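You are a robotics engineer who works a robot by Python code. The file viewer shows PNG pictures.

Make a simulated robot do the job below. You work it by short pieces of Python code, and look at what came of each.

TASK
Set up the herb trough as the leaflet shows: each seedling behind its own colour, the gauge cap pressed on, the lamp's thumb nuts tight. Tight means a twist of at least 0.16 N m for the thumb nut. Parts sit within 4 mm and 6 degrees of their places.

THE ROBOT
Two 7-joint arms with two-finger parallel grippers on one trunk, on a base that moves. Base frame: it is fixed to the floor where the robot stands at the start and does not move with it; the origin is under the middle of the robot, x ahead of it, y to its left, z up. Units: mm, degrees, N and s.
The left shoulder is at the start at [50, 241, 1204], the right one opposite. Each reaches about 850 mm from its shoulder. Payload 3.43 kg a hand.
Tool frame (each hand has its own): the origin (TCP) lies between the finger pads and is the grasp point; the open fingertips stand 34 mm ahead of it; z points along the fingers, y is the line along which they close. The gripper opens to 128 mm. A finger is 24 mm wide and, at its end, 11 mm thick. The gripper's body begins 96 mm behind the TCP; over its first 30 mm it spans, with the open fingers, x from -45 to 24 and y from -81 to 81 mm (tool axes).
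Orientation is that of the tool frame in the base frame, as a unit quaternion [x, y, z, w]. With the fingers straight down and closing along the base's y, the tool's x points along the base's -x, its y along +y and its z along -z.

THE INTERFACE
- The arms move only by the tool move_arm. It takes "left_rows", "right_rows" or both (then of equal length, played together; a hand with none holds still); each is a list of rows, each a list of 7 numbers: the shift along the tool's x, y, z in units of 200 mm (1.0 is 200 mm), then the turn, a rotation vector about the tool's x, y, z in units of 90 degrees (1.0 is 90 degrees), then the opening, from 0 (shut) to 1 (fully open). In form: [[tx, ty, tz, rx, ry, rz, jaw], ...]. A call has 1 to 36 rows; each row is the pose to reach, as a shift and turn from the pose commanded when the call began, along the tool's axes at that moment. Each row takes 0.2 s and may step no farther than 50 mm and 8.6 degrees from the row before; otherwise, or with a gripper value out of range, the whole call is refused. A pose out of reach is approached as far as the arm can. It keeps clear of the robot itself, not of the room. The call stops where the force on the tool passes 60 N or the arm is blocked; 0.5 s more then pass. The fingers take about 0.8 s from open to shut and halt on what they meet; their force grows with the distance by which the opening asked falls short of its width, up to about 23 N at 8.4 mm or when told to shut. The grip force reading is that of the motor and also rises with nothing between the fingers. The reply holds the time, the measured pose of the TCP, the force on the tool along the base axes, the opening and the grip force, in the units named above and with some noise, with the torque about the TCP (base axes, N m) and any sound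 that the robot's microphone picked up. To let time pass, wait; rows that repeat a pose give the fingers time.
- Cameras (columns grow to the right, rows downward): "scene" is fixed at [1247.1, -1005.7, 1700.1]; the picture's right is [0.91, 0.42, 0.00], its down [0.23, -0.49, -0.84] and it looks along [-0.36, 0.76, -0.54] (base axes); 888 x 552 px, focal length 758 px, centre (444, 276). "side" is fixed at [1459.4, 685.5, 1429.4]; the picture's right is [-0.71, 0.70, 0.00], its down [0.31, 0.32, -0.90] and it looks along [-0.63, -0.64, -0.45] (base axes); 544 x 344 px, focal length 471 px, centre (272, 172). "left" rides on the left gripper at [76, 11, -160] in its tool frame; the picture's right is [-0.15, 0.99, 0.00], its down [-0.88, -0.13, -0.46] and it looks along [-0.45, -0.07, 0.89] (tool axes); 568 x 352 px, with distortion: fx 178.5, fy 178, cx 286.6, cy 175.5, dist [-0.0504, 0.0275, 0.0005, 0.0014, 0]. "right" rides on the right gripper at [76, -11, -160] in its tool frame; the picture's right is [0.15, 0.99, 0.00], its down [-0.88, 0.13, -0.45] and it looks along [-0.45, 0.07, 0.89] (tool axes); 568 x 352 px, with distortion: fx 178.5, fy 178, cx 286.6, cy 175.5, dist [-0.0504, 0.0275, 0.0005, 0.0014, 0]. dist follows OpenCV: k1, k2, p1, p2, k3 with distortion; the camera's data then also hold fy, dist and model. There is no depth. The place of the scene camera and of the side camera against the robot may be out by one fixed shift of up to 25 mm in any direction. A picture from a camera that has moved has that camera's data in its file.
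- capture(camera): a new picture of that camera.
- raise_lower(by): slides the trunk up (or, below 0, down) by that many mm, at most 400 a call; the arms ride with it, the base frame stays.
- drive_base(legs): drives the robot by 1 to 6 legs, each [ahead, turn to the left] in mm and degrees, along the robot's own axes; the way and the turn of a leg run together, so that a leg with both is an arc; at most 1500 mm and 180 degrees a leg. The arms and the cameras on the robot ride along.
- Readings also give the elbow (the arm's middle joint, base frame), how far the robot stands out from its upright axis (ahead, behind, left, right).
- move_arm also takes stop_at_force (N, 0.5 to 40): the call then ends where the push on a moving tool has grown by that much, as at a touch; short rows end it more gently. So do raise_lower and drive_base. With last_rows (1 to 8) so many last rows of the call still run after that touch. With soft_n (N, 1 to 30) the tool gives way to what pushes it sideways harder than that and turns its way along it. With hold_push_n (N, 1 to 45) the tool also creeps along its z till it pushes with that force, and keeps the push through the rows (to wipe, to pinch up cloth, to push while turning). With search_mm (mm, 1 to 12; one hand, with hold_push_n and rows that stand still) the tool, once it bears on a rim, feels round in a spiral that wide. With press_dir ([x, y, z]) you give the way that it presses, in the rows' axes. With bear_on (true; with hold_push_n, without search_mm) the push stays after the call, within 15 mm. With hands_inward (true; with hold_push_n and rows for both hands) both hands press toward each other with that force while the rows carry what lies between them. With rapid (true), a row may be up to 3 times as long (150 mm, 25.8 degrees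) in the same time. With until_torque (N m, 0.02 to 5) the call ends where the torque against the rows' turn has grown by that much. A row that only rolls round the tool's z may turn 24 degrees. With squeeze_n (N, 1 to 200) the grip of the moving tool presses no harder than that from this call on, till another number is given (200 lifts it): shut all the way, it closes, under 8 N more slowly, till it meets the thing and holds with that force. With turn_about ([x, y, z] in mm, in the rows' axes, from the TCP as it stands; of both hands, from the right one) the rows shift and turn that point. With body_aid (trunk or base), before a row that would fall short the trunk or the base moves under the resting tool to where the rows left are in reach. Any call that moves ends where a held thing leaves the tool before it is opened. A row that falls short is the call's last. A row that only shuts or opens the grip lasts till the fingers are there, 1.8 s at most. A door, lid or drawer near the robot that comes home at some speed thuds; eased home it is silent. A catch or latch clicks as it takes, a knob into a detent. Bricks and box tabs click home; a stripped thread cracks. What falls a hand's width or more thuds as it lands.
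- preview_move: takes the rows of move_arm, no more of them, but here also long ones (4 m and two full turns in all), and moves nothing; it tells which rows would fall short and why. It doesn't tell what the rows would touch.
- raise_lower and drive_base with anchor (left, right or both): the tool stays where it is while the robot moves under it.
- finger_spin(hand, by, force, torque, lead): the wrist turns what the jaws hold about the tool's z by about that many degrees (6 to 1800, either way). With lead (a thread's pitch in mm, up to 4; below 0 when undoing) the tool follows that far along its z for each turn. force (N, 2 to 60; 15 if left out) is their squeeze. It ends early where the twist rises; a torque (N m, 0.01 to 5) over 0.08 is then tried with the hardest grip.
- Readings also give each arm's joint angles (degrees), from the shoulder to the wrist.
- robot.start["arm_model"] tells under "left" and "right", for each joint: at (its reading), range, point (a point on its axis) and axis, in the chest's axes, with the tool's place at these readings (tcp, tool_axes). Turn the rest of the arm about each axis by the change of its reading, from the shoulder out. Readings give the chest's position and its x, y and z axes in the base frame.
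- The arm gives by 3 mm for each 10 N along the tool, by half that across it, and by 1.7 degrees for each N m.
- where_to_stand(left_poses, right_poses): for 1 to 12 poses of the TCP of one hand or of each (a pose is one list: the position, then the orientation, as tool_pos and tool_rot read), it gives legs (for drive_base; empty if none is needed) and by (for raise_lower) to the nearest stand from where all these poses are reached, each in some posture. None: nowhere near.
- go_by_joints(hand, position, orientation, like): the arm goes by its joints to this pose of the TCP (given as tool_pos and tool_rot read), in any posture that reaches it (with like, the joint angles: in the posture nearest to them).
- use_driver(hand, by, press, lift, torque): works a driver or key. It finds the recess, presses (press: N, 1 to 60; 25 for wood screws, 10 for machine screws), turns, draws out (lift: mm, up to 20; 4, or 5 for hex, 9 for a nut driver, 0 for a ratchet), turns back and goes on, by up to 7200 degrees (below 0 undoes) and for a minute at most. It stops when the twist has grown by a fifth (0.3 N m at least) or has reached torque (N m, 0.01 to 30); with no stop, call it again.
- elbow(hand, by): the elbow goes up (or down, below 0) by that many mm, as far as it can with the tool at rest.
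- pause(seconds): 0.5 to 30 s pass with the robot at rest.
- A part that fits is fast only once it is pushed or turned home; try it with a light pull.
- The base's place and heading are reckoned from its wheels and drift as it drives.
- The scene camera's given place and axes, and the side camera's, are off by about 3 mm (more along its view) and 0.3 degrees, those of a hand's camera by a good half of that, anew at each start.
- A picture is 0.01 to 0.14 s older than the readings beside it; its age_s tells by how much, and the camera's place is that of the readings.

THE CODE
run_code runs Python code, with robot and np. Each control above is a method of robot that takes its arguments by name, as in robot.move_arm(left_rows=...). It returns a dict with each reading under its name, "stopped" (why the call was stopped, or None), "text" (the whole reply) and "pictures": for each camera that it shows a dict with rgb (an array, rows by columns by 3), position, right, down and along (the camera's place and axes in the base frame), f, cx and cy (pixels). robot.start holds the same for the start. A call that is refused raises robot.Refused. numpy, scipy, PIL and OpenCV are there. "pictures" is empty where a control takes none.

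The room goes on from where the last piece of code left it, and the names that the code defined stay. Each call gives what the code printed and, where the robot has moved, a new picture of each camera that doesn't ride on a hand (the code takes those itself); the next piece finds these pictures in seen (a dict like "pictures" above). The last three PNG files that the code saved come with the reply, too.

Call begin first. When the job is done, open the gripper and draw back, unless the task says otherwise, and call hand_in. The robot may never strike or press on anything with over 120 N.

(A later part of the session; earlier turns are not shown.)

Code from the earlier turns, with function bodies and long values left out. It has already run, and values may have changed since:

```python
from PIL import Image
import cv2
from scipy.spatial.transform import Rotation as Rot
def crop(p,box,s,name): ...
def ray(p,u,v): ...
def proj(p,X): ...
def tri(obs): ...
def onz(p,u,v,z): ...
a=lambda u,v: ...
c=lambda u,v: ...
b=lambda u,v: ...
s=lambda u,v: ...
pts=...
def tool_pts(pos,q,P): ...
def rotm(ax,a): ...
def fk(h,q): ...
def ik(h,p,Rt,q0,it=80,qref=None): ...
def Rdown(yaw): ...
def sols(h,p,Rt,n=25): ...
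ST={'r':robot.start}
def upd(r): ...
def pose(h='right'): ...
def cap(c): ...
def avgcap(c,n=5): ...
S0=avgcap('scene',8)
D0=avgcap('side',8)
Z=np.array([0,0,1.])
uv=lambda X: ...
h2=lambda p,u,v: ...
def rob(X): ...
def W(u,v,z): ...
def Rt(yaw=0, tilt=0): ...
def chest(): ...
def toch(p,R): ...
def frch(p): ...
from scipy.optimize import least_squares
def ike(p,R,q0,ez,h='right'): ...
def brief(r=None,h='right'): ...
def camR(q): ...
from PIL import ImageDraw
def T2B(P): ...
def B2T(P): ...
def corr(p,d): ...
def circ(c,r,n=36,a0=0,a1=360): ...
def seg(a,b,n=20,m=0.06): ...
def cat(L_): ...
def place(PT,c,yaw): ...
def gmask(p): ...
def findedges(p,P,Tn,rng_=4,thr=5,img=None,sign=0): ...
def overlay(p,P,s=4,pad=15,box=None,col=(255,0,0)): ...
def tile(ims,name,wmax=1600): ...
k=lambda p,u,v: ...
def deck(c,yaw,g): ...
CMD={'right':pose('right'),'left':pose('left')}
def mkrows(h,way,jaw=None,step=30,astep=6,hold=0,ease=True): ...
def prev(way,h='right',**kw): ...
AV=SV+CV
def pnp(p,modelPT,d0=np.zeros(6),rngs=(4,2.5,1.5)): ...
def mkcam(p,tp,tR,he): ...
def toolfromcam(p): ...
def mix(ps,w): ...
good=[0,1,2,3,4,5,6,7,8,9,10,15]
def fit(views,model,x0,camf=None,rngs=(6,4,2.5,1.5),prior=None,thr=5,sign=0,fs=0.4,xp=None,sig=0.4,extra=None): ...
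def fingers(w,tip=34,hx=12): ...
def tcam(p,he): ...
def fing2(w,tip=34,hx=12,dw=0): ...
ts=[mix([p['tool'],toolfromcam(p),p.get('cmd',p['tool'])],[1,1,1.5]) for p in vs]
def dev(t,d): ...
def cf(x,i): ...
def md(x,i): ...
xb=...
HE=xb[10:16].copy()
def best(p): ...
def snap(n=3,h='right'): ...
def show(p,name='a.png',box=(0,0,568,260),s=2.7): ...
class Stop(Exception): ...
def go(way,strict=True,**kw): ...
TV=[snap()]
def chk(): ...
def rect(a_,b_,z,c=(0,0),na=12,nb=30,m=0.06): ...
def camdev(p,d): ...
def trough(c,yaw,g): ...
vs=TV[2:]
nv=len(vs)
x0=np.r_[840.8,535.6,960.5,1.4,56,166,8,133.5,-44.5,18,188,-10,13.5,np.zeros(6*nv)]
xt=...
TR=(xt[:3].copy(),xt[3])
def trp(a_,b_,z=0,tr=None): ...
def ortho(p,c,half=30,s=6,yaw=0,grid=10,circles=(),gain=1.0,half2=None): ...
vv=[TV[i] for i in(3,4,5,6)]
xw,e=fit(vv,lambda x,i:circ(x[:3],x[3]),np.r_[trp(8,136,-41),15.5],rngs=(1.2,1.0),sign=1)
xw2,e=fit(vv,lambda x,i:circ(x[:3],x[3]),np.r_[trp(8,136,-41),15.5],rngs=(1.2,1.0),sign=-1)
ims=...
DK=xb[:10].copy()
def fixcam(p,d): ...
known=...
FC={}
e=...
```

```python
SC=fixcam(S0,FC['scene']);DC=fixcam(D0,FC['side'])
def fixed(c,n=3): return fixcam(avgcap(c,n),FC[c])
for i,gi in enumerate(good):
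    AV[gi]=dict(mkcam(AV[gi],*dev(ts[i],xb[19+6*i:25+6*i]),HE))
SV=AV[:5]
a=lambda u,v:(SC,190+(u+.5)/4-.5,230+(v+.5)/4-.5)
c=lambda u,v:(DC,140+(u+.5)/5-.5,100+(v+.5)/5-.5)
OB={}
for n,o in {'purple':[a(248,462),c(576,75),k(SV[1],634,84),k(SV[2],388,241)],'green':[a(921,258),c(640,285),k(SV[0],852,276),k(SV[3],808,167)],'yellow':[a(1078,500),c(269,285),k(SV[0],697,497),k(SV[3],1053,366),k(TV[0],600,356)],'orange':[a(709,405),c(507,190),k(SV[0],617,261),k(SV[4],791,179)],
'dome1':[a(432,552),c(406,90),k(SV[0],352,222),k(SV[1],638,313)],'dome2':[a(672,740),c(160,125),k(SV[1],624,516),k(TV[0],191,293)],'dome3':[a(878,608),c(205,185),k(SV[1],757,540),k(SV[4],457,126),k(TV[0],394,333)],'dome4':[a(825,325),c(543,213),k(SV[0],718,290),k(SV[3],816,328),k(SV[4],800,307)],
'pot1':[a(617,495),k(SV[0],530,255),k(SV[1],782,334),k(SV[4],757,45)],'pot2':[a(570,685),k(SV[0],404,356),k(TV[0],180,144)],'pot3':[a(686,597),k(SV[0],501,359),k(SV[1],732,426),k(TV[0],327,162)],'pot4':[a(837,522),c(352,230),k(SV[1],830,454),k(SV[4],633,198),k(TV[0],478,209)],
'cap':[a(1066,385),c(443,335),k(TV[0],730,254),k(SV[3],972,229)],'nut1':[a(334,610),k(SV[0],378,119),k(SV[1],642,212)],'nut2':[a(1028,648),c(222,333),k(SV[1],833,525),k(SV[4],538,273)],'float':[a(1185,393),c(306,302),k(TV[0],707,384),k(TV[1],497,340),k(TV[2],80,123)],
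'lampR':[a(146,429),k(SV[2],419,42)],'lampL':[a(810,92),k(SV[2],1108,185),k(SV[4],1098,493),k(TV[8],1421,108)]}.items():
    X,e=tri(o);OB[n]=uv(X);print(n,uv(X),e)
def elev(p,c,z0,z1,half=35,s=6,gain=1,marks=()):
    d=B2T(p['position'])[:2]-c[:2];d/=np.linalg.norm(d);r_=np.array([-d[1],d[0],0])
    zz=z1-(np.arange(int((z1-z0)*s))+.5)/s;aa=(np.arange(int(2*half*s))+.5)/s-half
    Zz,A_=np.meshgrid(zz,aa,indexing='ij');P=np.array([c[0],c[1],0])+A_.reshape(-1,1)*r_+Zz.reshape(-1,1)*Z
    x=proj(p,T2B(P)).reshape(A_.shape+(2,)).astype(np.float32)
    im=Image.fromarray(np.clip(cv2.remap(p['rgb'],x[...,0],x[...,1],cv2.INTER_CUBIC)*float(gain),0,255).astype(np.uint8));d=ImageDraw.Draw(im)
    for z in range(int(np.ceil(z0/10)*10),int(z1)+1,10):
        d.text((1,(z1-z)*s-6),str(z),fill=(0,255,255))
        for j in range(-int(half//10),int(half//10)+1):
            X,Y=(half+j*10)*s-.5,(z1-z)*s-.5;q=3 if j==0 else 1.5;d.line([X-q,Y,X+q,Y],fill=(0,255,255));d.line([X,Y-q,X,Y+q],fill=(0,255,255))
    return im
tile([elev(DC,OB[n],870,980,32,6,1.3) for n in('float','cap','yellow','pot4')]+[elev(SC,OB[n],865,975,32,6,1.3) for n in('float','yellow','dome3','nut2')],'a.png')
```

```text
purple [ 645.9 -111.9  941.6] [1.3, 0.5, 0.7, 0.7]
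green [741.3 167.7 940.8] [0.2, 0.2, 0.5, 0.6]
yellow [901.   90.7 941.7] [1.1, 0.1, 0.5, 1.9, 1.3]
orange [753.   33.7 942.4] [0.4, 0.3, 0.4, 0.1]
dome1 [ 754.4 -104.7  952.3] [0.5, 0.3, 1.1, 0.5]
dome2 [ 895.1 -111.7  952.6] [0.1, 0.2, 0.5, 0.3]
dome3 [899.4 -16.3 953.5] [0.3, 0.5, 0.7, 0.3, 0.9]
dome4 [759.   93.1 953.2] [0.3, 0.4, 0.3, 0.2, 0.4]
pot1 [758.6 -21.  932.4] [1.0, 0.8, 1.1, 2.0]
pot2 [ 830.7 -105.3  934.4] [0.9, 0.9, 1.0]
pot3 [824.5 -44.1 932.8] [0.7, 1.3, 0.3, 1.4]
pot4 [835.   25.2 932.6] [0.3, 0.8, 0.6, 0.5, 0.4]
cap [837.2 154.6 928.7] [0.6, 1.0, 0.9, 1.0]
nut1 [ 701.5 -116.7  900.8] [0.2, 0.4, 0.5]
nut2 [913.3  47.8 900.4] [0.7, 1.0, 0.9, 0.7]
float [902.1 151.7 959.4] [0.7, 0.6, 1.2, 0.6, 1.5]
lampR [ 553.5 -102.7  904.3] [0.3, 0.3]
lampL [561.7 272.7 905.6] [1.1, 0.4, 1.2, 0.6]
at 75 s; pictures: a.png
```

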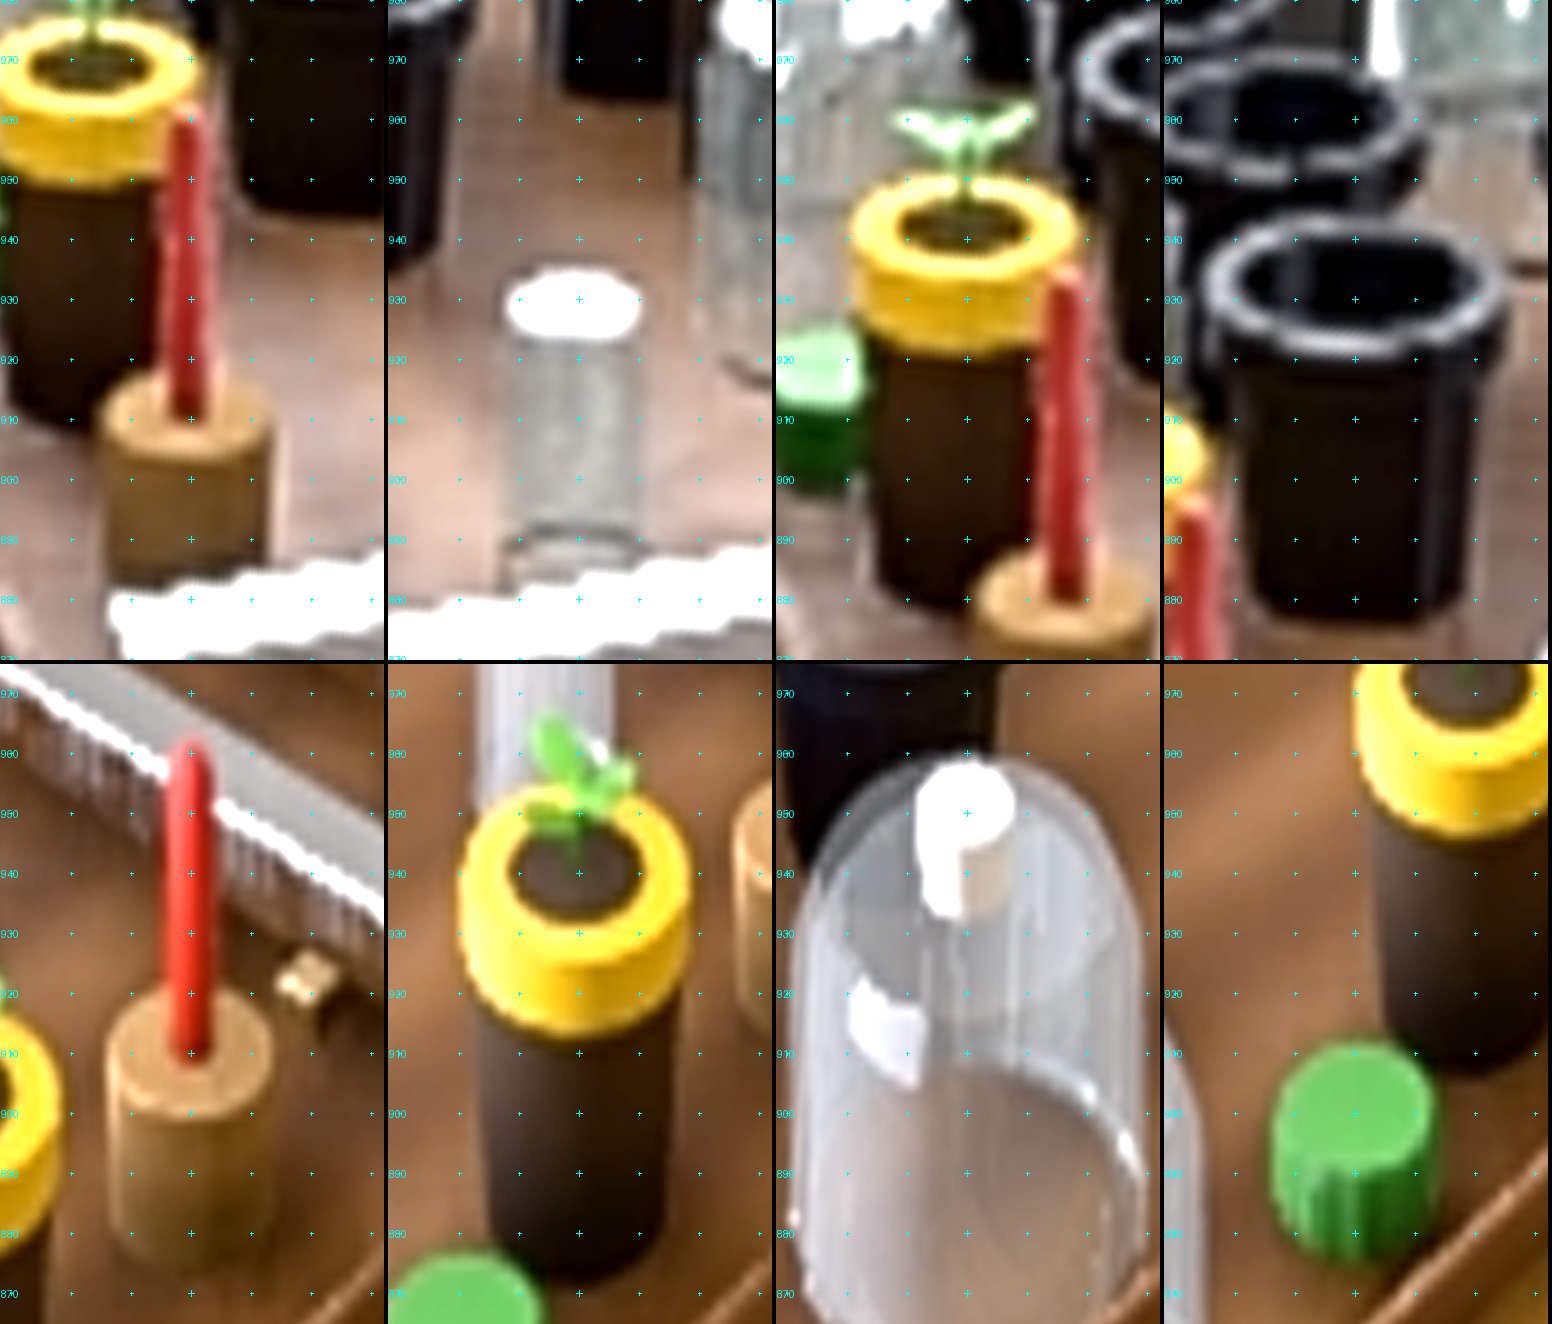

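```python
def here(): return B2T(CMD['right'][0])
def goto(P,R=None,**kw):
    return go([(T2B(P),R)],**kw)
def anchor(p): CMD['right']=(p['tp'].copy(),p['tR'].copy())
def loc(p,PT,rngs=(2.5,1.5,1.2),pr=(.8,.8,.8,.06,.06,.06),v=True):
    d,e=fit([p],lambda x,i:PT,np.zeros(6),camf=lambda x,i:camdev(p,x),prior=pr,rngs=rngs,sig=0.6)
    if v: print('loc',d.round(2),e)
    return camdev(p,d)
def fitc(p,c,r,rngs=(3,2,1.2),a0=0,a1=360,rp=0.3,zp=0.01,sign=0,v=True):
    vs_=p if isinstance(p,list) else [p]
    x,e=fit(vs_,lambda x,i:circ(x[:3],x[3],36,a0,a1),np.r_[c,r],prior=[5,5,zp,rp],rngs=rngs,sign=sign)
    if v: print('circle',x.round(2),e)
    return x
goto([860,300,1050],Rt(30),jaw=30/128)
goto([902,152,1010],Rt(0),hold=1)
p=snap();xf=fitc(p,[902.5,151.7,911],13.7)
tile([ortho(p,xf[:3],30,8,circles=(xf[3],)),ortho(p,np.r_[xf[:2],959],30,8,circles=(3.5,)),overlay(p,circ(xf[:3],xf[3])[0],5,40)],'a.png');print(B2T(p['tp']))
```

```text
t=77.8 uvz=[ 861.4  299.8 1051.4] yaw=30.1 z=[ 0.003 -0.003 -1.   ] F=[-0.3  0.1 -0.2] T=[-0.02 -0.01 -0.02] w=29.9 gf=0.1 el=[ 650.  106. 1198.] q=[ 124.   99. -107.  100.   88. -107.   17.] chz=1219.3 stop=None
t=80.0 uvz=[ 900.3  152.2 1011.7] yaw=0.1 z=[ 0.004  0.003 -1.   ] F=[-0.6 -0.5  0.5] T=[ 0.01 -0.04  0.  ] w=29.9 gf=0.1 el=[ 616.   85. 1174.] q=[ 126.  108. -108.   80.   76. -105.   17.] chz=1226.0 stop=None
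circle [902.6  152.27 911.    14.03] [(28, 0.04)]
[ 901.22013123  152.56305985 1010.6620439 ]
at 80 s; pictures: scene, side, a.png
```

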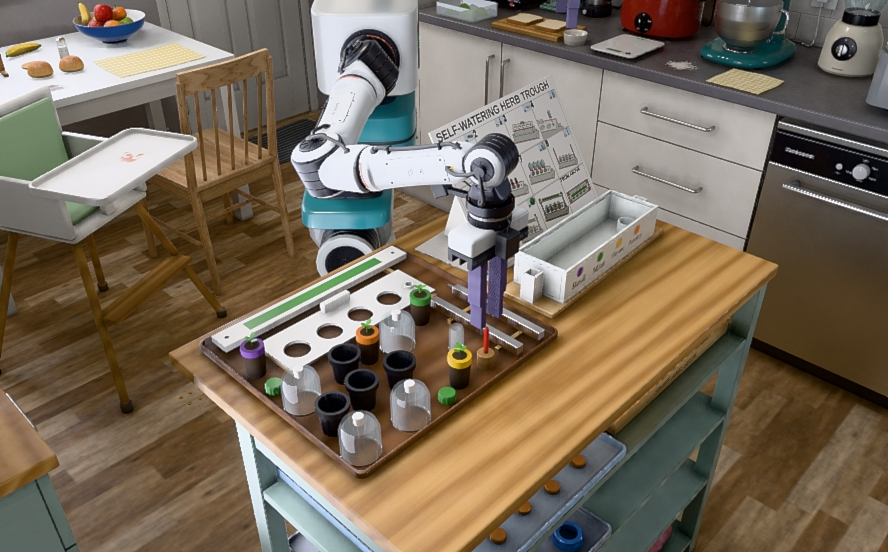

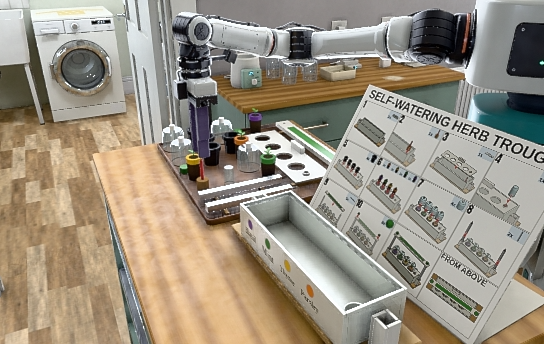

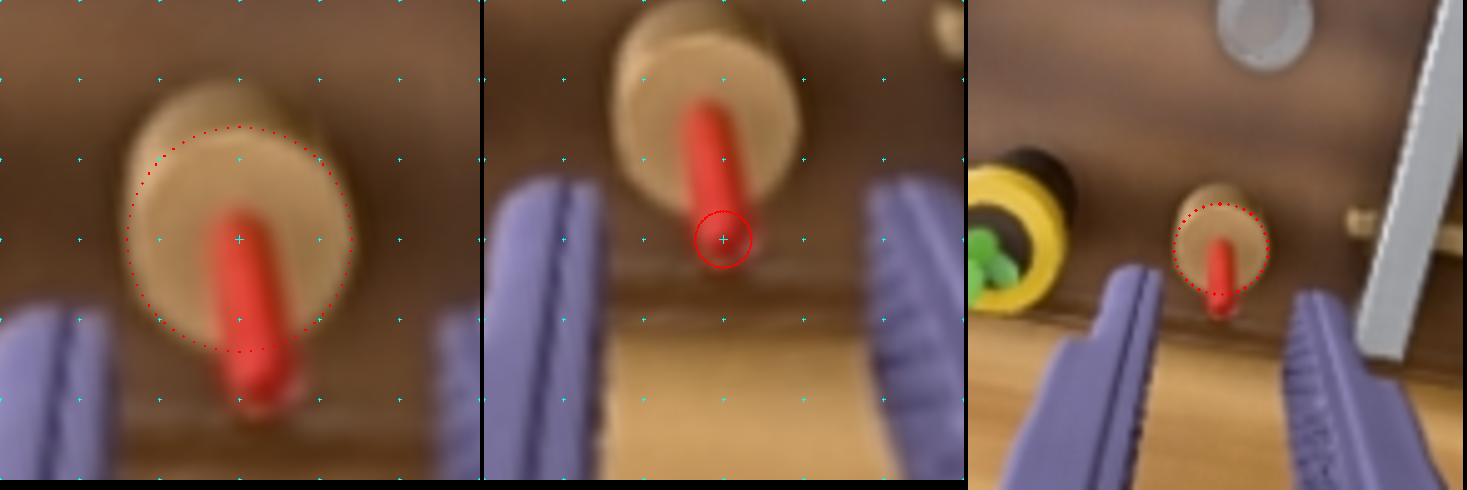

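```python
anchor(p)
def grip(w,sq=None,**kw):
    if sq is not None: kw['squeeze_n']=sq
    return go([CMD['right']],jaw=w/128,hold=2,**kw)
def held(p,PT0,free=(3,3,1.5),rngs=(2.5,1.5,1.2),x0=None):
    # fit offset (tool frame) of a model given in tool coordinates
    q=tcam(p,HE);q['mask']=p.get('mask',None) if 'mask' in p else gmask(p)
    x,e=fit([q],lambda x,i:(PT0[0]+x,PT0[1]),np.zeros(3) if x0 is None else x0,prior=free,rngs=rngs);return x,e,q
goto([xf[0],xf[1],1000],Rt(0))
goto([xf[0],xf[1],964],Rt(0),stop_at_force=5)
grip(0,10)
p1=snap()
goto([xf[0],xf[1],1000],hold=1,step=15)
p2=snap()
for q in(p1,p2):
    x,e,qq=held(q,circ([0,0,53],14),free=(3,3,0.3));print(x,e)
D1=fixed('side');S1=fixed('scene')
tile([overlay(qq,circ(x+[0,0,53],14)[0],7,25),elev(D1,here(),905,1000,30,6),elev(S1,here(),905,1000,30,6)],'a.png')
```

```text
t=80.6 uvz=[ 903.4  151.4 1001.8] yaw=0.1 z=[ 0.002  0.    -1.   ] F=[-0.2 -0.3  0.6] T=[0.   0.   0.01] w=29.9 gf=0.0 el=[ 616.   85. 1174.] q=[ 126.  108. -109.   79.   77. -103.   17.] chz=1226.0 stop=None
t=82.4 uvz=[903.  153.4 967.5] yaw=0.1 z=[ 0.004  0.003 -1.   ] F=[-0.4 -0.2  0.9] T=[-0.02  0.02  0.04] w=29.9 gf=0.0 el=[ 610.   82. 1174.] q=[ 124.  109. -114.   79.   78.  -96.   17.] chz=1226.0 stop=None
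t=84.3 uvz=[903.  153.4 967.4] yaw=0.1 z=[ 0.002  0.    -1.   ] F=[0.6 0.3 0.2] T=[0.02 0.02 0.02] w=7.0 gf=10.1 el=[ 611.   84. 1173.] q=[ 124.  109. -114.   79.   78.  -96.   17.] chz=1226.0 stop=None
t=85.6 uvz=[902.3 151.9 999.2] yaw=0.1 z=[ 0.002  0.    -1.   ] F=[ 0.6 -0.8  0.9] T=[ 0.02  0.02 -0.02] w=7.0 gf=10.8 el=[ 618.   87. 1174.] q=[ 124.  108. -108.   79.   77. -103.   17.] chz=1222.2 stop=None
[ 1.37481232 -0.96608916  0.00547939] [(8, 0.09)]
[0.34616091 0.78019632 0.00097386] [(7, 0.05)]
at 86 s; pictures: scene, side, a.png
```

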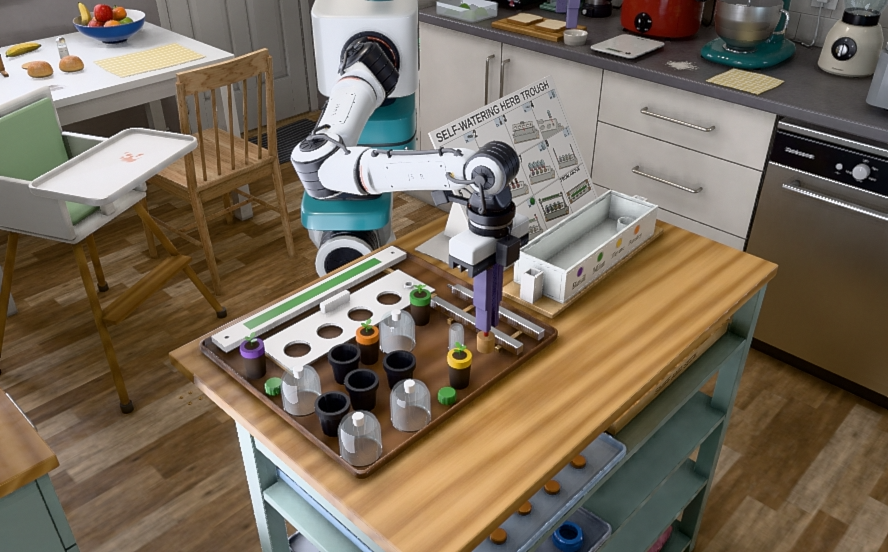

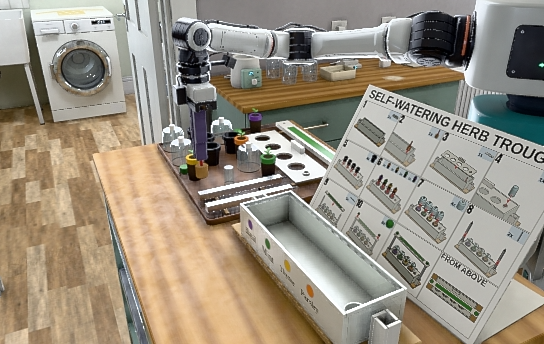

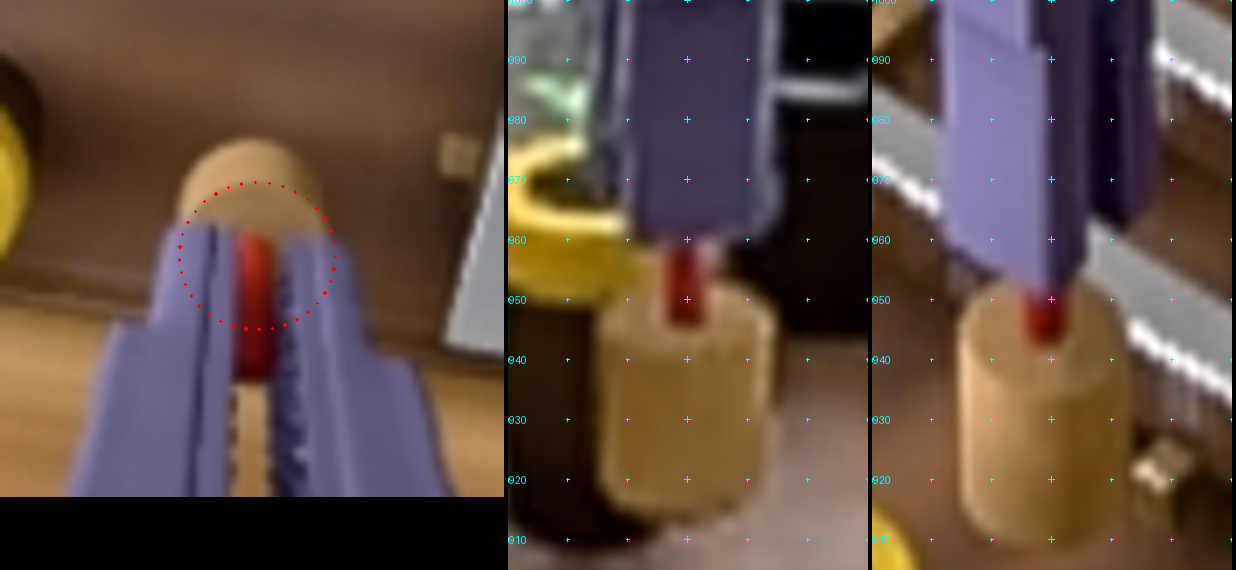

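```python
def elz(): return uv(ST['r']['right_elbow'])[2]
def to_trough(P,R,z=1075,u=860):
    h=here()
    go([(T2B([h[0],h[1],z]),None),(T2B([u,min(480,P[1]),z]),R)],show=False,astep=7.5)
    if P[1]>480:
        if elz()<1290:
            r=upd(robot.elbow(hand='right',by=float(1310-elz())))
        if elz()<1270: brief();raise Stop('elbow')
        goto([P[0],P[1],z],R,show=False);chk()
    goto(P,R,hold=1);chk()
def to_tray(P,R,z=1060,jaw=None):
    h=here()
    go([(T2B([h[0],h[1],z]),None),(T2B([860,min(h[1],440),z]),None)],show=False)
    go([(T2B([P[0],P[1],z]),R)],show=False,astep=7.5,jaw=jaw)
    goto(P,R,hold=1)
RIM=lambda tr=None:place(rect(56.3,166.7,0,na=14,nb=40),*(tr or TR))
WELL=np.array([845.7,668.8,920.])
to_trough([WELL[0],WELL[1],1050],Rt(0))
p=loc(snap(),cat([RIM(),circ(WELL-[0,0,.8],18.8)]));print(B2T(p['tp']).round(1),B2T(p['tR'][:,2]).round(4));show(p)
```

```text
t=94.0 uvz=[ 847.2  669.  1050.6] yaw=0.1 z=[ 0.003 -0.004 -1.   ] F=[-0.7 -0.1 -0.4] T=[-0.03 -0.03  0.01] w=7.0 gf=10.2 el=[ 739.  390. 1314.] q=[ 112.   37. -118.   69.  112.  -84.   72.] chz=1222.0 stop=None
loc [ 0.5   0.26 -0.22  0.01  0.    0.02] [(122, 0.1)]
[ 847.5  669.9 1049.8] [ 0.0013 -0.0019 -1.    ]
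at 94 s; pictures: scene, side, a.png
```

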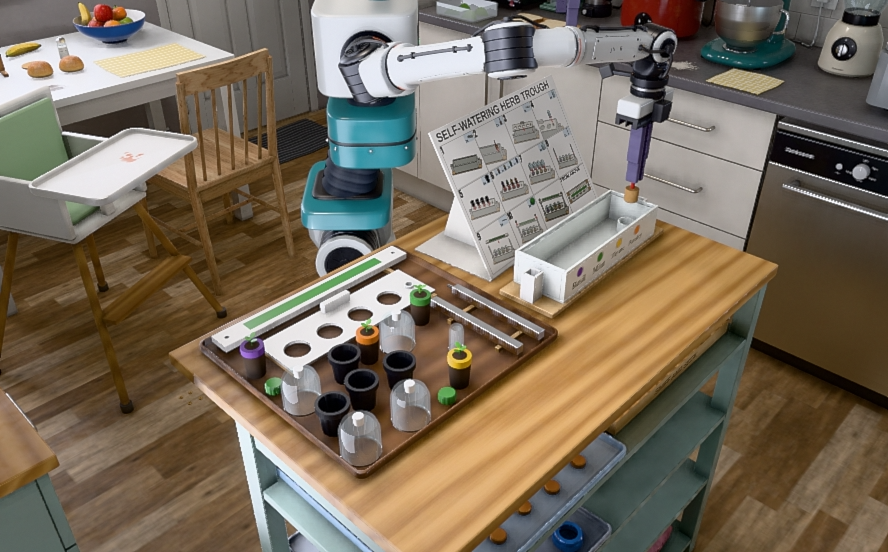

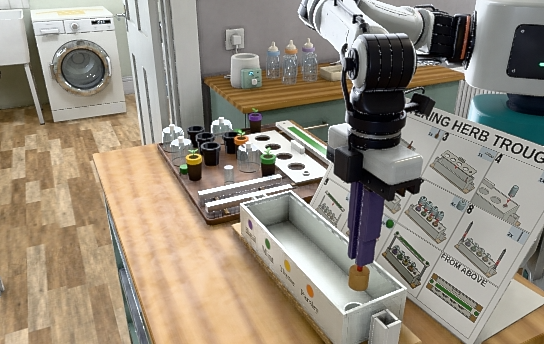

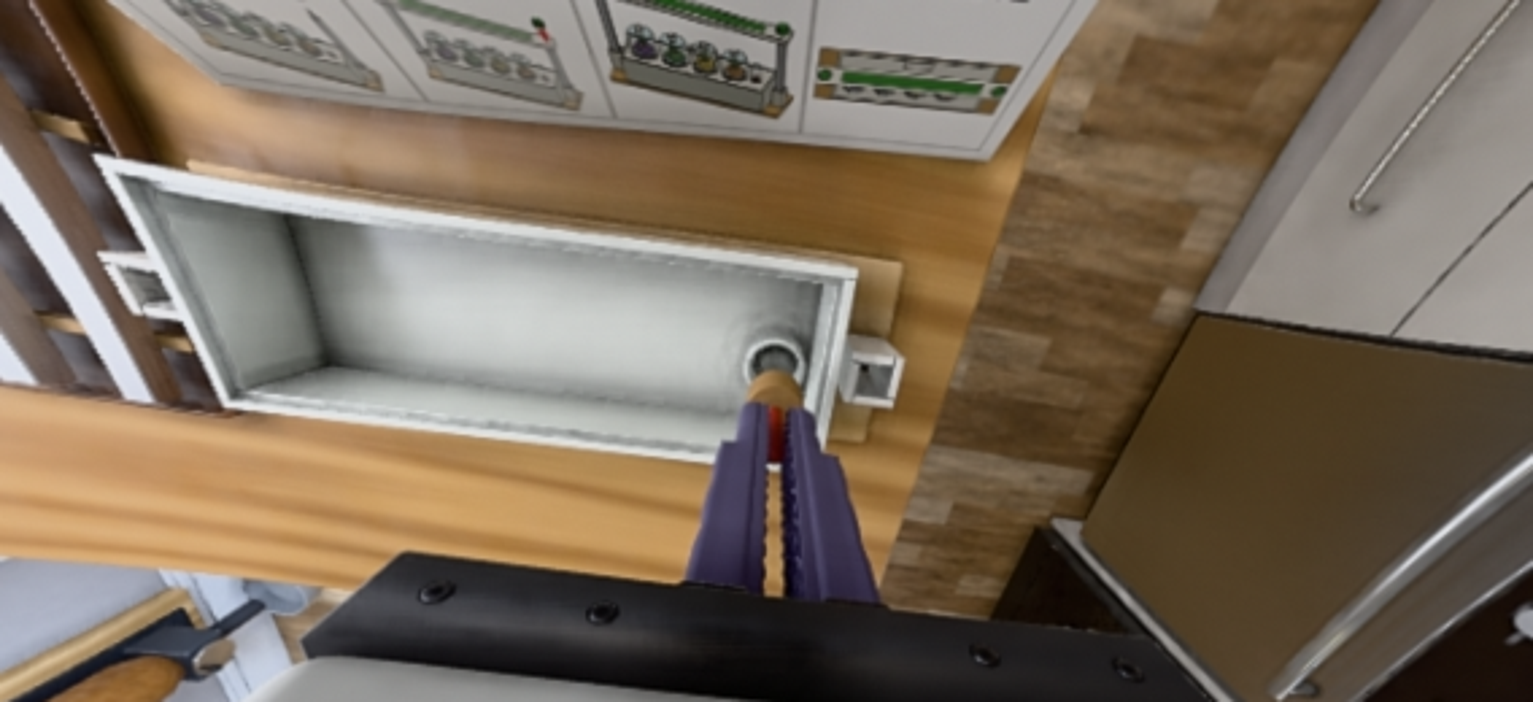

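```python
def sil(p,c,r,z0,z1,r1=None,n=8):
    d=np.array(c[:2])-B2T(p['position'])[:2];L_=np.linalg.norm(d);d/=L_;o=[];r1=r if r1 is None else r1
    for s_ in(-1,1):
        e=np.array([-d[1],d[0]])*s_*np.sqrt(1-(r/L_)**2)-d*r/L_
        q=seg(np.r_[c[:2]+e*r,z0],np.r_[c[:2]+e*r1,z1],n,0);o.append(q)
    return cat(o)
def fitcyl(views,c,r,z0,z1,dr=0,rngs=(2.5,1.5,1.2),rp=.5):
    x,e=fit(views,lambda x,i:sil(views[i],x[:2],x[2],z0,z1,x[2]+dr),np.r_[c[:2],r],prior=[5,5,rp],rngs=rngs);print('cyl',x.round(2),e);return x
anchor(p)
D1=fixed('side');S1=fixed('scene')
x=fitcyl([D1,S1],here(),14,973,993)
tile([elev(D1,here(),950,1030,30,6),elev(S1,here(),950,1030,30,6)],'a.png')
off=x[:2]-here()[:2];print(off)
goto([WELL[0]-off[0],WELL[1]-off[1],1005],Rt(0),hold=1,step=15)
p=loc(snap(),RIM());print(B2T(p['tp']).round(1));show(p,'b.png',(230,90,350,190),9)
```

```text
cyl [846.49 669.53  13.81] [(16, 0.16), (16, 0.12)]
[-1.02921288 -0.34597164]
t=95.4 uvz=[ 845.3  668.3 1004.9] yaw=0.1 z=[ 0.003 -0.004 -1.   ] F=[-0.2 -0.3  0.1] T=[-0.03 -0.02  0.03] w=7.0 gf=9.9 el=[ 744.  393. 1295.] q=[ 108.   38. -118.   71.  109.  -79.   73.] chz=1222.0 stop=None
loc [-1.16  0.01 -0.63  0.01  0.01  0.04] [(88, 0.12)]
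[ 845.5  668.4 1003.9]
at 95 s; pictures: scene, side, a.png, b.png
```

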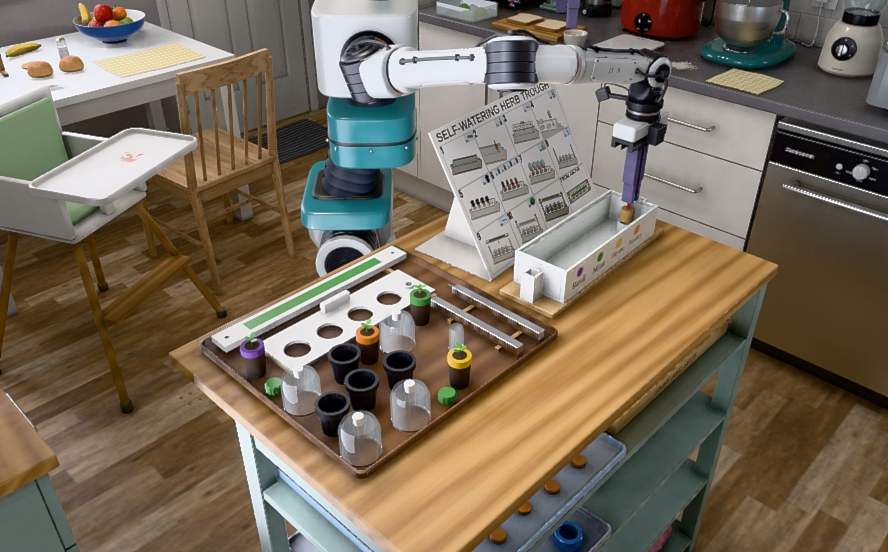

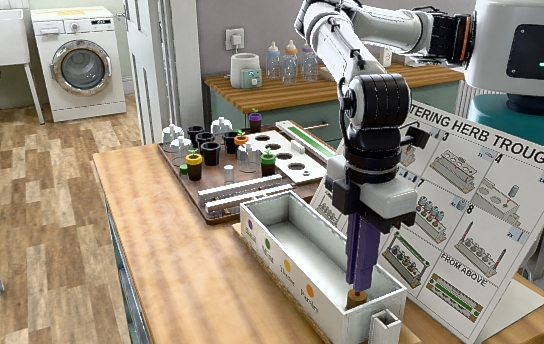

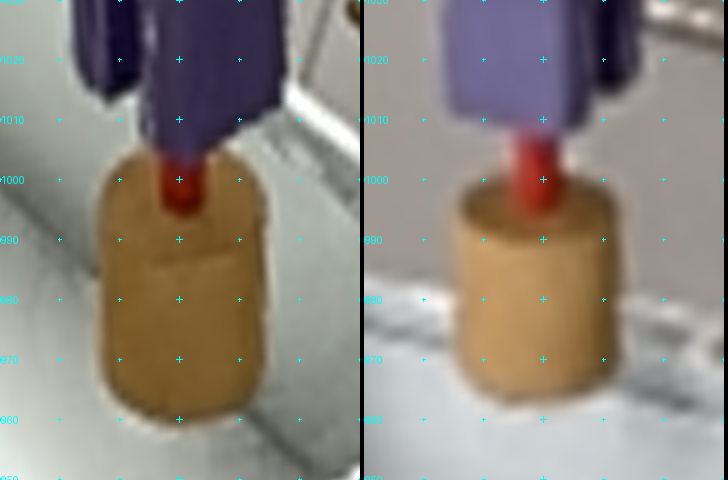

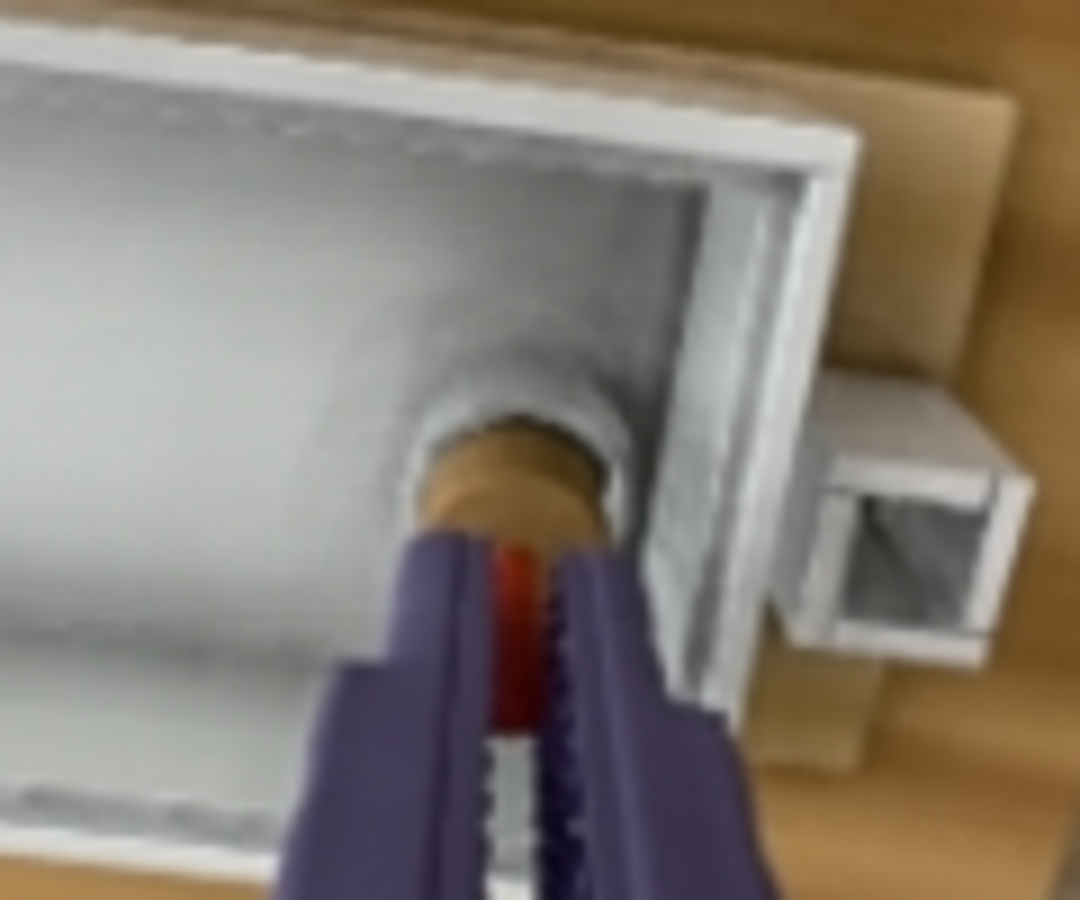

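```python
anchor(p)
goto([WELL[0]+0.7,WELL[1]+0.2,1002],Rt(0))
r=goto([WELL[0]+0.7,WELL[1]+0.2,966],Rt(0),stop_at_force=4,step=3,ease=False)
p=loc(snap(),RIM());print(B2T(p['tp']).round(1));show(p,'b.png',(230,90,350,190),9)
```

```text
t=96.1 uvz=[ 846.7  668.7 1002.8] yaw=-0.3 z=[-0.002  0.002 -1.   ] F=[-0.1  0.4 -0.1] T=[-0.01  0.02  0.02] w=7.0 gf=11.1 el=[ 745.  392. 1290.] q=[ 107.   38. -118.   71.  109.  -79.   73.] chz=1222.0 stop=None
t=98.5 uvz=[846.6 667.6 979.9] yaw=-0.2 z=[-0.002 -0.    -1.   ] F=[0.1 0.6 0.3] T=[ 0.   -0.01  0.01] w=7.0 gf=10.6 el=[ 744.  393. 1281.] q=[ 105.   37. -119.   71.  109.  -76.   74.] chz=1224.5 stop=stopped in row 10 (right hand): the force on the tool changed by as much as was asked; the commanded pose now lies on the row's line, as far along as the tool got
   > stopped in row 10 (right hand): the force on the tool changed by as much as was asked; the commanded pose now lies on the row's line, as far along as the tool got
loc [-0.55  0.7  -0.18  0.    0.   -0.  ] [(76, 0.08)]
[846.1 668.9 980. ]
at 98 s; pictures: scene, side, b.png
```

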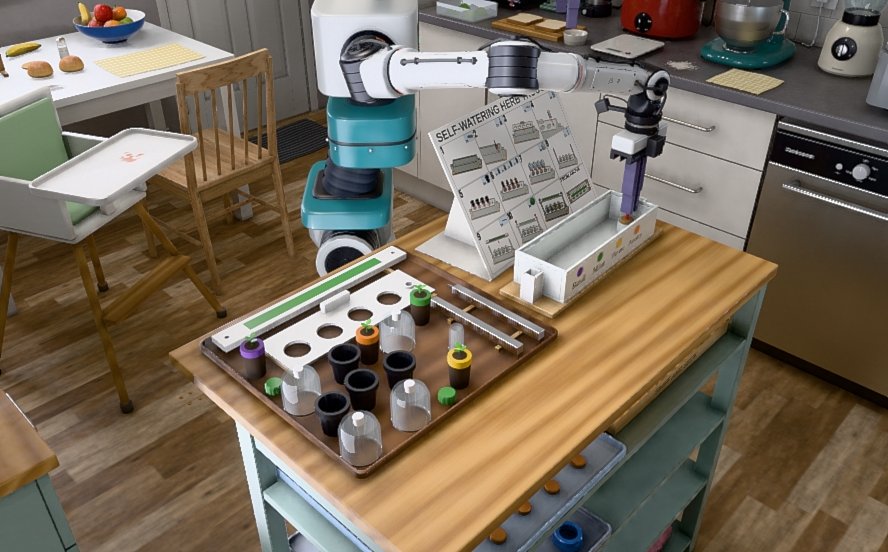

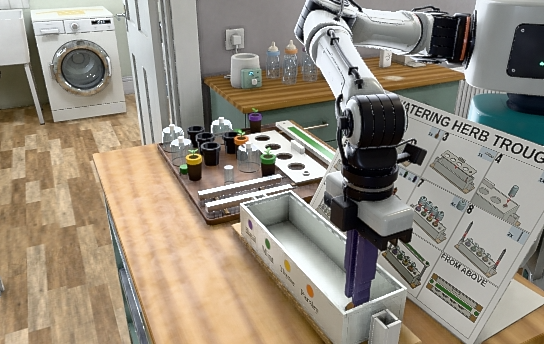

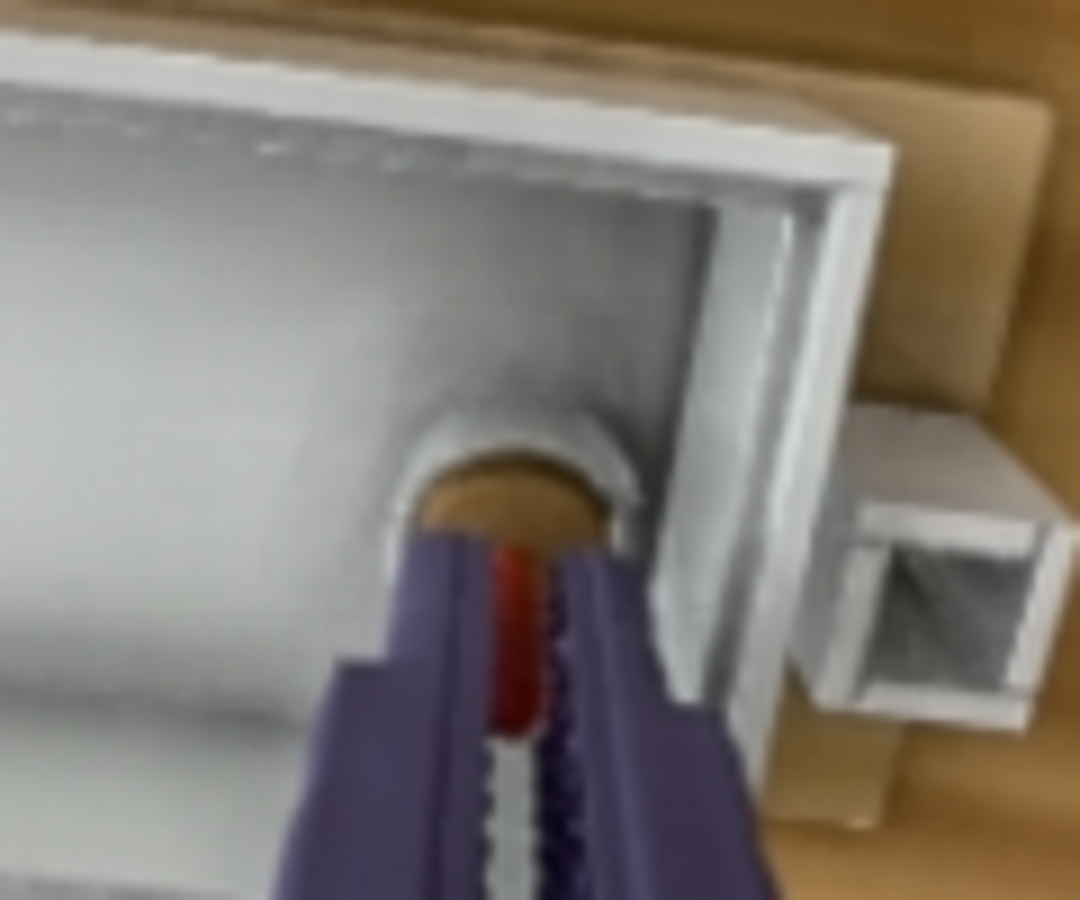

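```python
anchor(p)
def Fz(): return ST['r']['right_ft_force'][2]
def feel(P,zmin,fmax=2.0,dz=1.0,R=None):
    z=here()[2]
    while z>zmin:
        z-=dz;r=goto([P[0],P[1],z],R,hold=2,show=False)
        print(round(z,1),uv(r['right_tool_pos']),B2T(r['right_ft_force']).round(1),B2T(r['right_torque']).round(2))
        if Fz()>fmax: return True
    return False
feel([846.3,668.9],972,1.5,R=Rt(0))
```

```text
979.0 [846.6 667.6 979.9] [0.5 0.7 3.4] [-0.03 -0.02 -0.02]
at 99 s; pictures: scene, side
```

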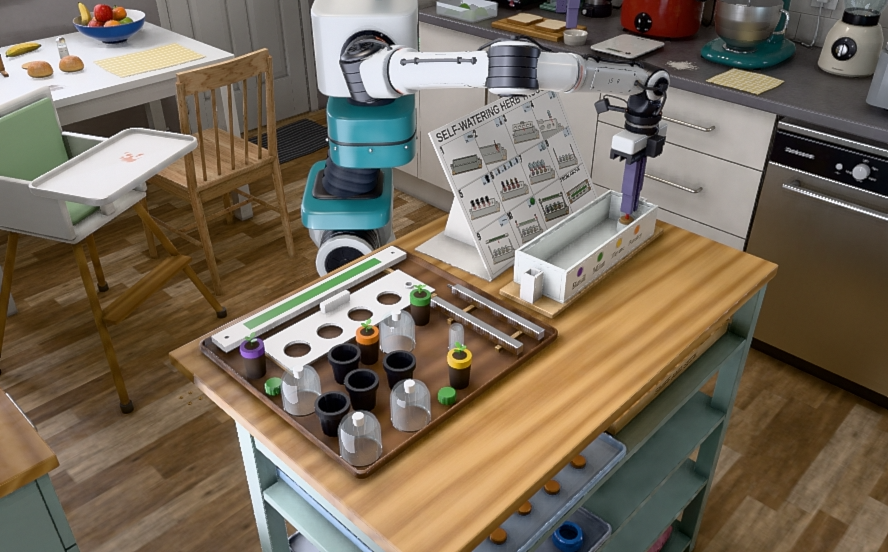

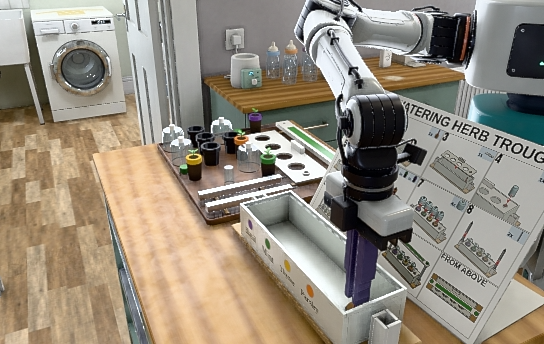

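```python
print('floor corner',[uv(tri([k(TV[3],470,357),k(TV[4],286,338),k(TV[2],636,340)])[0])])
goto([846.3,668.9,979.8],show=False)
grip(18)
goto([846.3,668.9,1030],hold=1,step=15)
grip(60)
p=loc(snap(),RIM());D1=fixed('side');S1=fixed('scene')
x=fitcyl([D1,S1],WELL,3.5,955,971)
tile([elev(D1,WELL,900,990,30,7),elev(S1,WELL,900,990,30,7),ortho(p,np.r_[WELL[:2],925],25,9,circles=(14,)),ortho(p,np.r_[WELL[:2],973],25,9,circles=(3.5,))],'a.png')
```

```text
floor corner [array([888.4, 383.8, 909.2])]
t=100.6 uvz=[846.5 667.4 979.9] yaw=0.1 z=[-0.002  0.002 -1.   ] F=[-0.3 -0.9  0. ] T=[-0.01  0.01 -0.02] w=18.1 gf=0.0 el=[ 744.  393. 1281.] q=[ 105.   38. -119.   71.  108.  -76.   73.] chz=1224.6 stop=None
t=102.1 uvz=[ 847.5  668.2 1030.9] yaw=0.1 z=[-0.     0.002 -1.   ] F=[-0.3  0.9 -0.2] T=[0.   0.03 0.  ] w=18.1 gf=0.1 el=[ 740.  388. 1301.] q=[ 110.   38. -116.   70.  110.  -82.   73.] chz=1224.6 stop=None
t=103.5 uvz=[ 847.4  668.1 1030.8] yaw=0.1 z=[-0.002  0.002 -1.   ] F=[-0.7  0.1  0.5] T=[-0.   -0.05  0.  ] w=60.5 gf=0.0 el=[ 740.  388. 1301.] q=[ 110.   38. -116.   70.  110.  -82.   73.] chz=1224.6 stop=None
loc [ 0.79  0.07 -0.22  0.01 -0.01  0.03] [(101, 0.11)]
cyl [845.07 668.77   3.57] [(16, 0.12), (16, 0.13)]
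at 104 s; pictures: scene, side, a.png
```

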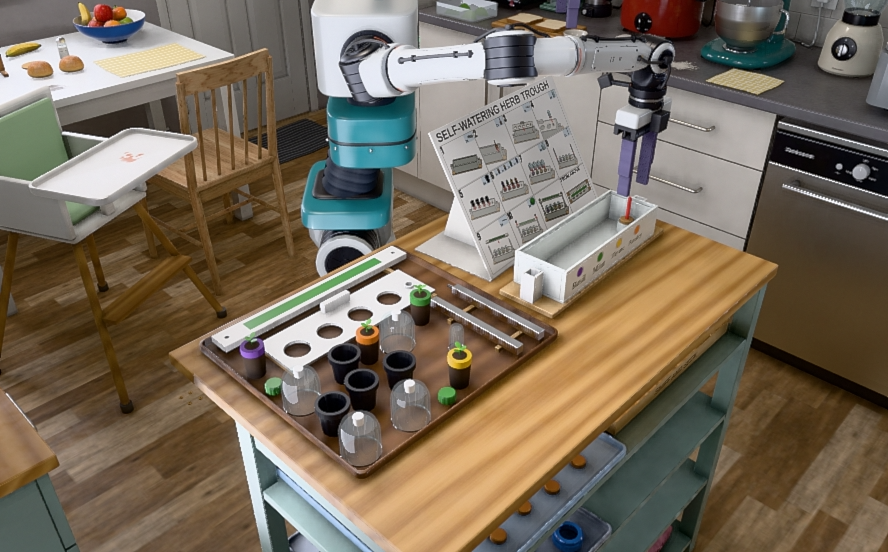

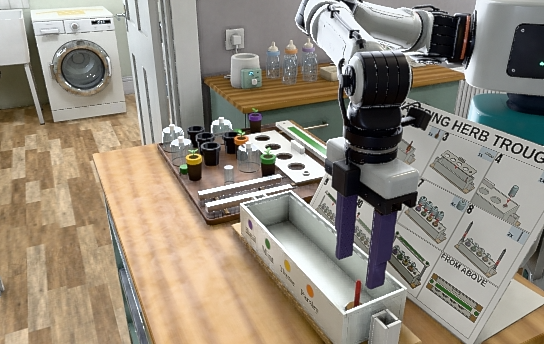

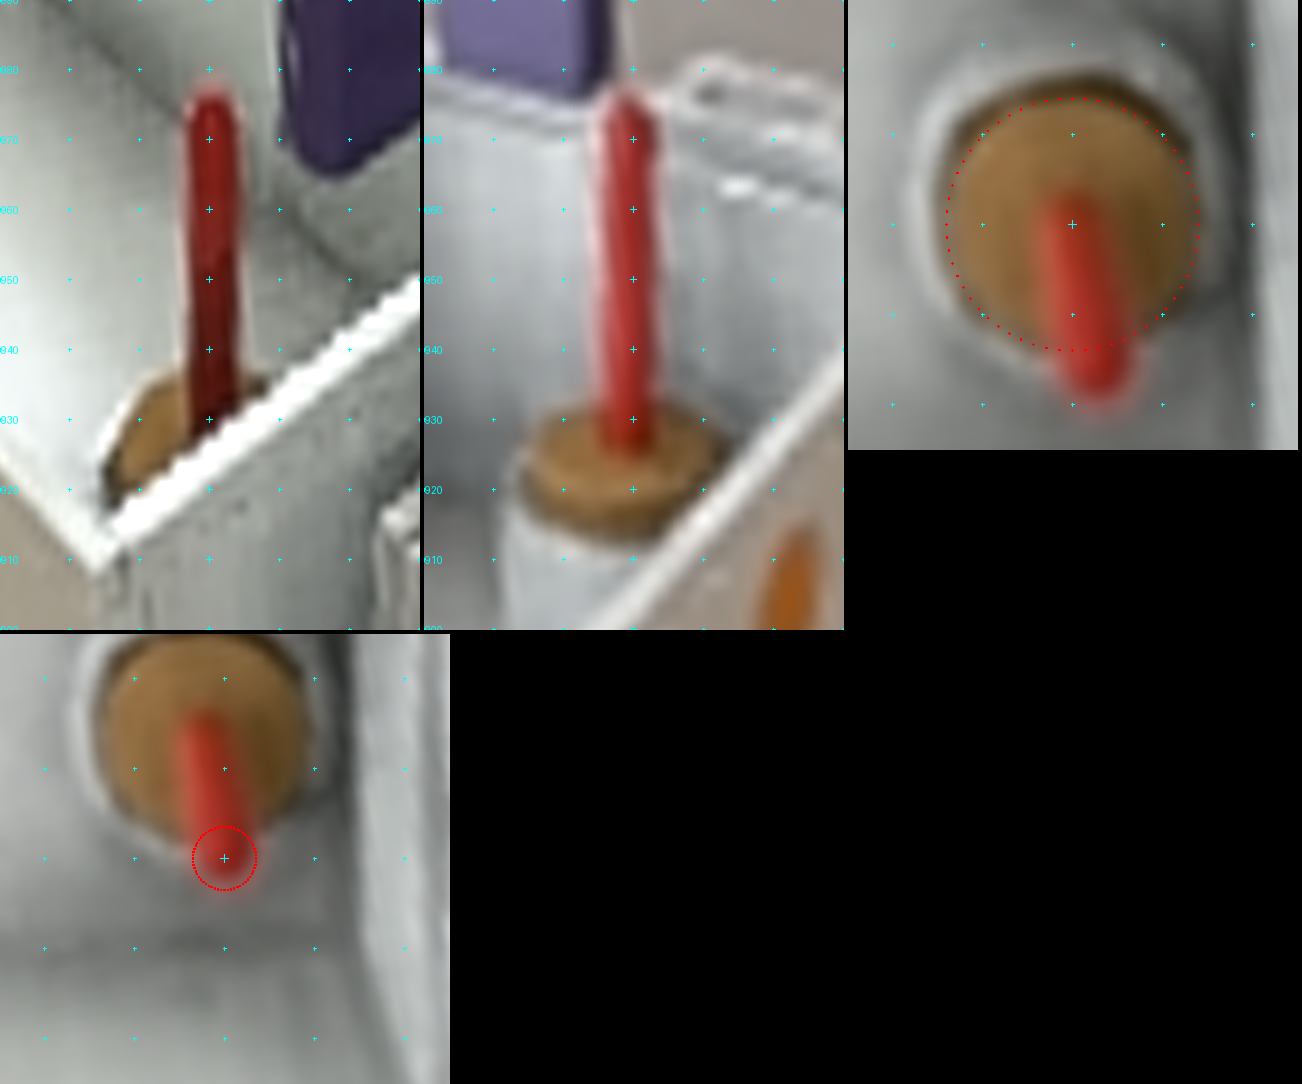

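```python
def box_in(a_,b_,z): return place(rect(a_,b_,z-960.4,na=10,nb=25),*TR)
def tl(P): return (Rot.from_euler('z',-TR[1],degrees=True).apply(np.array(P)-TR[0])+[0,0,TR[0][2]]).round(1)
ims=[]
for z in(893,899):
    ims.append(overlay(DC,cat([box_in(49,159,z),box_in(49,159,954)])[0],5,box=(235,185,410,320)))
    ims.append(overlay(TV[3],cat([box_in(49,159,z),box_in(49,159,954)])[0],2.3,box=(110,45,410,185)))
tile(ims,'a.png')
X,e=tri([k(TV[3],445,194),k(TV[4],226,153),k(TV[2],688,198),c(746,600)]);print(tl(uv(X)),e)
X,e=tri([k(TV[3],470,357),k(TV[4],286,338),k(TV[2],636,340)]);print(tl(uv(X)),e)
# well bottom circle seen from the hand views
for z in(893,899):
    ims=[ortho(TV[i],np.r_[WELL[:2],z],25,7,circles=(14.5,)) for i in(3,4,5,6)];tile(ims,'b.png' if z==893 else 'c.png')
```

```text
[ -45.4 -154.9  900.6] [2.8, 0.8, 0.7, 1.6]
[  43.6 -151.9  909.2] [1.2, 0.8, 0.6]
at 104 s; pictures: a.png, b.png, c.png
```

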